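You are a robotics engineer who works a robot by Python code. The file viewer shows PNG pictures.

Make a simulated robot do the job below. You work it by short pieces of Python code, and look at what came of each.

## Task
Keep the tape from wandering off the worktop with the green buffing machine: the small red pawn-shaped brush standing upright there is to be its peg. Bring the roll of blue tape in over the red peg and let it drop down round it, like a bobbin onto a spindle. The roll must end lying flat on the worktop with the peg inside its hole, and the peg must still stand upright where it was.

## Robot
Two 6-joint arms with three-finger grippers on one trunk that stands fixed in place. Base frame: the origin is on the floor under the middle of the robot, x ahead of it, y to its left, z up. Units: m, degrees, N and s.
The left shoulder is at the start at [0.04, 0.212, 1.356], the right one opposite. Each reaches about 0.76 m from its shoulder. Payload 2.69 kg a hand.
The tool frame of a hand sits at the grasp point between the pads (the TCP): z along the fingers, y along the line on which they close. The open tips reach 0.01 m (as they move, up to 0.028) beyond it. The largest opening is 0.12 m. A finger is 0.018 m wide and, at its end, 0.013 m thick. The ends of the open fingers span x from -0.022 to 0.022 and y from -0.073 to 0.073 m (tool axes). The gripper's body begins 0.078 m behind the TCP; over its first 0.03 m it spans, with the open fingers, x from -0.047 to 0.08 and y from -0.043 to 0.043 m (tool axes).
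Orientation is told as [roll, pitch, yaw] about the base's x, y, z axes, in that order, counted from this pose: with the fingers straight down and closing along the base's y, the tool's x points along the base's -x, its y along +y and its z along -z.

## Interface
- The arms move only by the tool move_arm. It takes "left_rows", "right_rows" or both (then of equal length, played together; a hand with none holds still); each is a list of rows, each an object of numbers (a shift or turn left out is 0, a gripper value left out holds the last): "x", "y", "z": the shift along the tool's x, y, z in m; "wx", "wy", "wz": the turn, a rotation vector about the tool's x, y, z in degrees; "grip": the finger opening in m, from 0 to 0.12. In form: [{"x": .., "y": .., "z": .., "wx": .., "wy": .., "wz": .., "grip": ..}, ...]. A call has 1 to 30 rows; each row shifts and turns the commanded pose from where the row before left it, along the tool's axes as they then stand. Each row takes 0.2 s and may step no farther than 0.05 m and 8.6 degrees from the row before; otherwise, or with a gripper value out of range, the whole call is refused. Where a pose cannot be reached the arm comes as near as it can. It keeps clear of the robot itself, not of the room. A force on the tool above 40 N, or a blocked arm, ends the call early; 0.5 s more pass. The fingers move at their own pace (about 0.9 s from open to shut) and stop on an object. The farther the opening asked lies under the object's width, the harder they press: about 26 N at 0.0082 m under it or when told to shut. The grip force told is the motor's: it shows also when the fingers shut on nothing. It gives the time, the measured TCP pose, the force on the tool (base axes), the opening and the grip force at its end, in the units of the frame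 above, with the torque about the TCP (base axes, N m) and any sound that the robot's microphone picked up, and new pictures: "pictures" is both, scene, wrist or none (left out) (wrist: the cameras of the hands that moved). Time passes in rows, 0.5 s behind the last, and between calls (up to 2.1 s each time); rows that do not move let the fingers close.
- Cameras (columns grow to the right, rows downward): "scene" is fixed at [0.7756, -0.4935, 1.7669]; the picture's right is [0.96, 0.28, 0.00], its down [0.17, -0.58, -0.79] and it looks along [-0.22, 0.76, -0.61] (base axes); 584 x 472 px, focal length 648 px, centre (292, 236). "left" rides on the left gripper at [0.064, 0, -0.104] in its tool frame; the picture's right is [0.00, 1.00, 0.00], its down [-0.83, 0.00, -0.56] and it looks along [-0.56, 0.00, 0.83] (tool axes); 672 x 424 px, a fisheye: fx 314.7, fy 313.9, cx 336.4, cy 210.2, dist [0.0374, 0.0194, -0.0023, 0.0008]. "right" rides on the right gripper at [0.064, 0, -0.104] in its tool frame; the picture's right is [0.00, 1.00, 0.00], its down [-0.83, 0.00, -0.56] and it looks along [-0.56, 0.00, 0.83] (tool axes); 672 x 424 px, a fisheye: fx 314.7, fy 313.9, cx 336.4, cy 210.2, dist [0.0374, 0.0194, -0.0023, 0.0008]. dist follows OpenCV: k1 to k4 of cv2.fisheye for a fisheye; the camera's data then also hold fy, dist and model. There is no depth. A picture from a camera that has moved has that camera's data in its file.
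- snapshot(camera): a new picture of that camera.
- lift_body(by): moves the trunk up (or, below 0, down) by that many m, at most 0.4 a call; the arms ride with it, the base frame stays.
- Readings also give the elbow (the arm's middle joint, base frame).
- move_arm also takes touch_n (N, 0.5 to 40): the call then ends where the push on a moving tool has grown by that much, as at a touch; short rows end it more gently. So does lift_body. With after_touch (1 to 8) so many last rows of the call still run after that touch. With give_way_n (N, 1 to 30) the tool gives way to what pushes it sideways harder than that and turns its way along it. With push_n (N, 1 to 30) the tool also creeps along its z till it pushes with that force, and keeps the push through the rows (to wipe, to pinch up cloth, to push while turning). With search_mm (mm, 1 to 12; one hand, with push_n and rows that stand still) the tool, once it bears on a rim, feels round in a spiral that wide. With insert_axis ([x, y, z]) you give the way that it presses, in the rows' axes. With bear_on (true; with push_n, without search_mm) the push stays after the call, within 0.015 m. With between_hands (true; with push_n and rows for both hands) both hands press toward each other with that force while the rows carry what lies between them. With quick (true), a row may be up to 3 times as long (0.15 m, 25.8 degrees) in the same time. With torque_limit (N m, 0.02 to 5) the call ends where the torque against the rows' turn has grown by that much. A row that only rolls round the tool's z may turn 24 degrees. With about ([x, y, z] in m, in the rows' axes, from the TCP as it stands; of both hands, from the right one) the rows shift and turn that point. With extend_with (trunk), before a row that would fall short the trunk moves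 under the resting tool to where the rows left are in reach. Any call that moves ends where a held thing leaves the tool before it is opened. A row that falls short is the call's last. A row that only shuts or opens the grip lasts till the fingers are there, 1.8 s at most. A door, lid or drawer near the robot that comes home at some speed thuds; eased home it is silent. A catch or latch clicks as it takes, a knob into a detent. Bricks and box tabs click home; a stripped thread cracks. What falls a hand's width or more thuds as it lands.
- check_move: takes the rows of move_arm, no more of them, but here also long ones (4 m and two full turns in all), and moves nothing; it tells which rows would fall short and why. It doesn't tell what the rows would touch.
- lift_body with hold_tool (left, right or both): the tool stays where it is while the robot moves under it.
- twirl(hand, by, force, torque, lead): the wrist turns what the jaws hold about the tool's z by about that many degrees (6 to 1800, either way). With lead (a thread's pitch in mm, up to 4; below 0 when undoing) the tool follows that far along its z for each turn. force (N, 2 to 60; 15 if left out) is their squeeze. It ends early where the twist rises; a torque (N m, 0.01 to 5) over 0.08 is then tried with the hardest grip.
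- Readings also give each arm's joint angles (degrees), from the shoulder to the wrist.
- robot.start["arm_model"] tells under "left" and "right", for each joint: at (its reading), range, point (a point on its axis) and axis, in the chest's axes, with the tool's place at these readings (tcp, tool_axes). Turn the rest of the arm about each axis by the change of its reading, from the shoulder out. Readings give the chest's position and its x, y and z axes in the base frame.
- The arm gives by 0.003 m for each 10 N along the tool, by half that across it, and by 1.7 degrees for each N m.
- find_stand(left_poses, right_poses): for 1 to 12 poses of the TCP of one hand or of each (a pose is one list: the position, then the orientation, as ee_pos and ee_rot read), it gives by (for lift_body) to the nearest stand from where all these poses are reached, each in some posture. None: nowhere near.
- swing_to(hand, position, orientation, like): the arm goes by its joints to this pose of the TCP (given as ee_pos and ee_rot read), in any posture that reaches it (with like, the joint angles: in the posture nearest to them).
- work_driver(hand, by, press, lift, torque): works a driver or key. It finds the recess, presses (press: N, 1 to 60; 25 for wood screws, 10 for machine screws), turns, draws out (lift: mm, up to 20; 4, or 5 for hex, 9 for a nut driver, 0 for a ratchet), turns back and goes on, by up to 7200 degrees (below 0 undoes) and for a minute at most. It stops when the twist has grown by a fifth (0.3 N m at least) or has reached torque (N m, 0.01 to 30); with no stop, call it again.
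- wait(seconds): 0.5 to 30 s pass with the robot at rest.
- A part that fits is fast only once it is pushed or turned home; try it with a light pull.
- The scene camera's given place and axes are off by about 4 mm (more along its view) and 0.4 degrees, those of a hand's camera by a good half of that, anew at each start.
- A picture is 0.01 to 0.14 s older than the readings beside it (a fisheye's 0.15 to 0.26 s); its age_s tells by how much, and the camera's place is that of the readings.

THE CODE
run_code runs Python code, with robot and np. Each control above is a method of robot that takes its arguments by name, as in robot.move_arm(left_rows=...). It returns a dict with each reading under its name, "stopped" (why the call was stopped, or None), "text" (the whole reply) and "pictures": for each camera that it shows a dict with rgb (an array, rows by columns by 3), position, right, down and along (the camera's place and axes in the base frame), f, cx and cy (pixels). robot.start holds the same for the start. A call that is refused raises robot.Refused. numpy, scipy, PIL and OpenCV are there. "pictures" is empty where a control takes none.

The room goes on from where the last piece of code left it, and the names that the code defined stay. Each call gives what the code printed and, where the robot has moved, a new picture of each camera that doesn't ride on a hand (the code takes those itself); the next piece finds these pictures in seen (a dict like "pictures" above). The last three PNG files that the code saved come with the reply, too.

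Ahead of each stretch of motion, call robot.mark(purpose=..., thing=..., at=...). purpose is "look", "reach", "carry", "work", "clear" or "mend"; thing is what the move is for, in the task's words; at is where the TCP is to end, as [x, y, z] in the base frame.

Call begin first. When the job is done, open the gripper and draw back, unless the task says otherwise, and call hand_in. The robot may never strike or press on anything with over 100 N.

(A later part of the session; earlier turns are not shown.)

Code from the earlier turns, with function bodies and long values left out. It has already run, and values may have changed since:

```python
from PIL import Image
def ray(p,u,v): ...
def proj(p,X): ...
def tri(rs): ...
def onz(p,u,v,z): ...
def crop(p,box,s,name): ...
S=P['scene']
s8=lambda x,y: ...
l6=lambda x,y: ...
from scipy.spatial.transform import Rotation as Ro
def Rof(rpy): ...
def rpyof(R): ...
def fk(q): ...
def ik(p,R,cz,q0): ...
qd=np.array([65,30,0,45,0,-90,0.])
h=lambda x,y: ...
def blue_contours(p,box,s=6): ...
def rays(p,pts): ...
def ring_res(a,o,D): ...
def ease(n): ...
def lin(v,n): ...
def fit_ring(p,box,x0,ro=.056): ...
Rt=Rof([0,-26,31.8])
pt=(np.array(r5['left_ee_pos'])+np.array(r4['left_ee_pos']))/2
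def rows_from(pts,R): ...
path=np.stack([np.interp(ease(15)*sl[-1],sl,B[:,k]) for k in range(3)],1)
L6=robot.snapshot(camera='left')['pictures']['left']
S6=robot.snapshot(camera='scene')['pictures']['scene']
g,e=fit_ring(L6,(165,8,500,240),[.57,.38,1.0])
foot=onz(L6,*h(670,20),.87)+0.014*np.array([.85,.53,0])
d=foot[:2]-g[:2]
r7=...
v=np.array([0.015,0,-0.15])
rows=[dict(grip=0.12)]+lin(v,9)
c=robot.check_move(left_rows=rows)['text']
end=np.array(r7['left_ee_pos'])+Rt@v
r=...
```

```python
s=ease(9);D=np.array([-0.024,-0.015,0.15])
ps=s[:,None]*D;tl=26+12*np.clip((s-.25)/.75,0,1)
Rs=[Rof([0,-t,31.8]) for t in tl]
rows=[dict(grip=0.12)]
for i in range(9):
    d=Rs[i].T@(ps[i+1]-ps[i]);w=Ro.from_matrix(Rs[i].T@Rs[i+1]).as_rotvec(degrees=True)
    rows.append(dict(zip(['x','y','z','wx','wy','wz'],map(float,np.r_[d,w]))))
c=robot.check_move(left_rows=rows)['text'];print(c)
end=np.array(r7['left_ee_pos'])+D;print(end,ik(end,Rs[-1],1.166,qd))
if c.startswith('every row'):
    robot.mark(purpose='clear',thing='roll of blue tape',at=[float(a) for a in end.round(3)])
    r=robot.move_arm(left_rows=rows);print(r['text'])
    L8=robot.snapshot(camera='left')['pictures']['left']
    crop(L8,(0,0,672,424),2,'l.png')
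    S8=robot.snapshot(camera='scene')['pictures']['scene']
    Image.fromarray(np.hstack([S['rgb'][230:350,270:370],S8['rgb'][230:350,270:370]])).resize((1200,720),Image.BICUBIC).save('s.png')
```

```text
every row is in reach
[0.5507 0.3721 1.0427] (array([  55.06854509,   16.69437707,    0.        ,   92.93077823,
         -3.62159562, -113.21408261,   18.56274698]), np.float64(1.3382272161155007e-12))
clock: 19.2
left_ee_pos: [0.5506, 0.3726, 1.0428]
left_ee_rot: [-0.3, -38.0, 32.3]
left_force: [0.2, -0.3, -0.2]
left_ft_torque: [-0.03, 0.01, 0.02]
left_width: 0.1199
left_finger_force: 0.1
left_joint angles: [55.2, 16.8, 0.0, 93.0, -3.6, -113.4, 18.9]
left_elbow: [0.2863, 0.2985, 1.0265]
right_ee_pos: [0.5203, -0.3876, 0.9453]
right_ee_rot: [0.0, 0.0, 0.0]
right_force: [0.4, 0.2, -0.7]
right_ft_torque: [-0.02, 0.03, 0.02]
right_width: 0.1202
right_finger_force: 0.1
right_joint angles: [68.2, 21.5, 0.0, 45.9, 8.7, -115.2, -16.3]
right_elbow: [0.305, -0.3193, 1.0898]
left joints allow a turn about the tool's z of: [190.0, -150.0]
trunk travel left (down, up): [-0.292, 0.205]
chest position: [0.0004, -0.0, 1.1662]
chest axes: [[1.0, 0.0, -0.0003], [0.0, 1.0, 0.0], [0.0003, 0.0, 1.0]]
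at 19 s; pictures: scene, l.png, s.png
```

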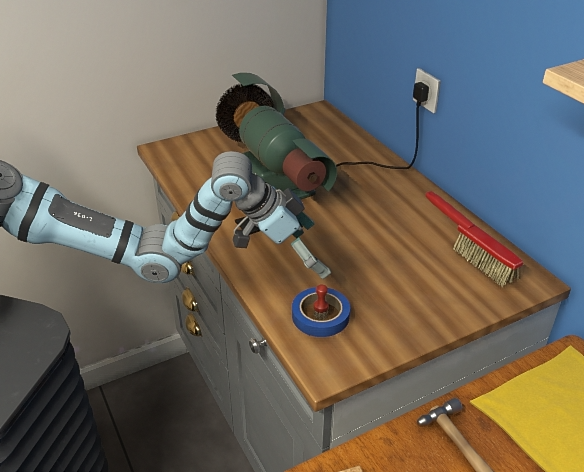

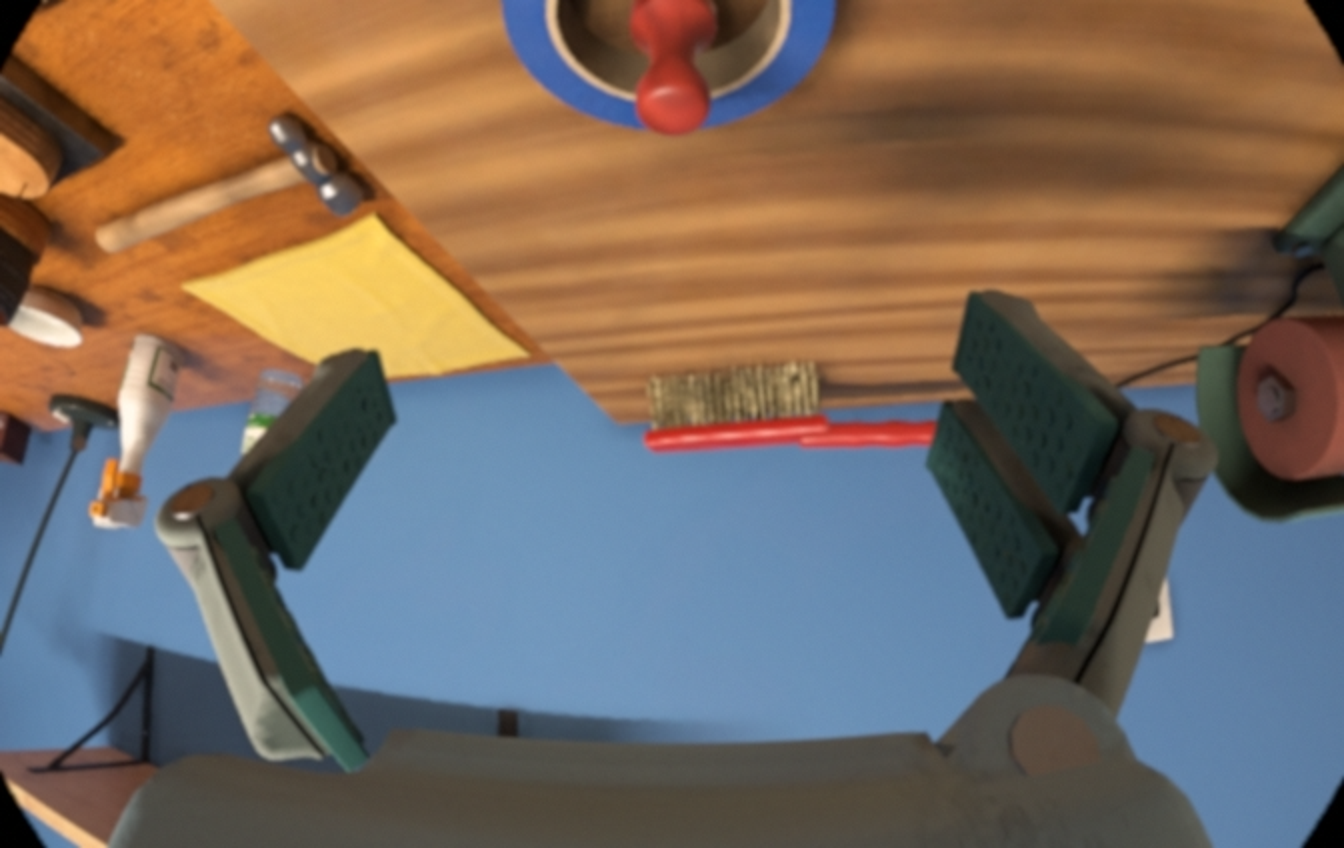

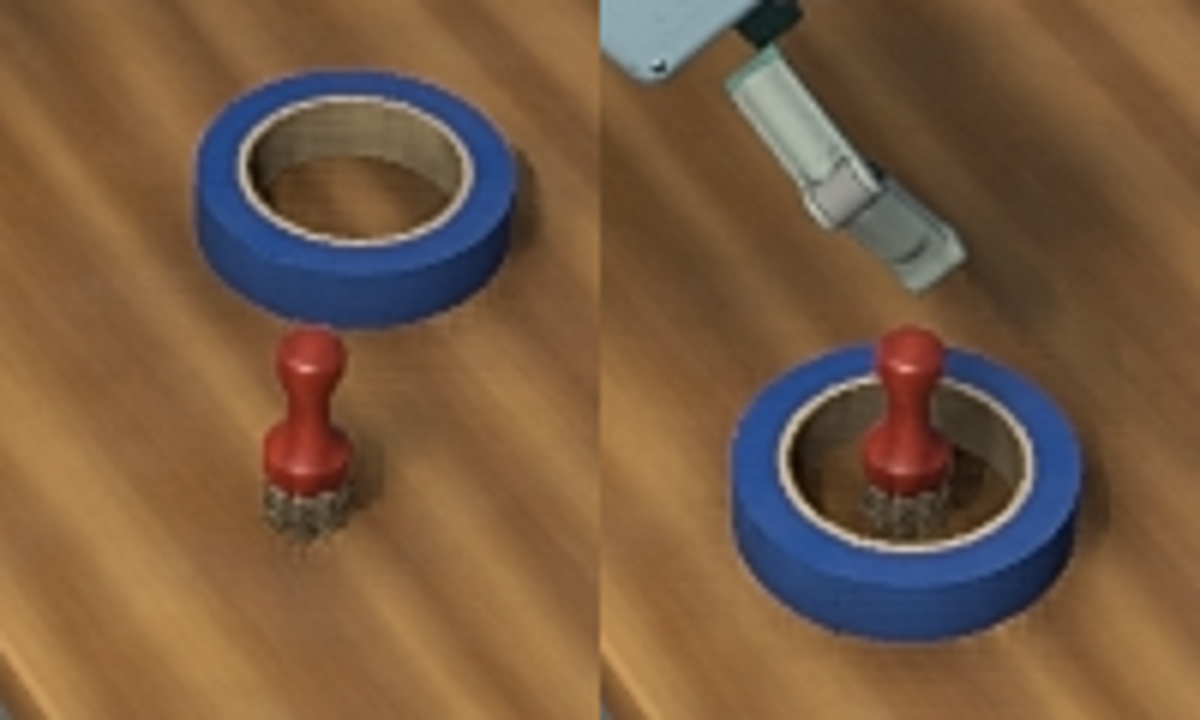

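Request:
hand_in()

```text
Handed in.
```

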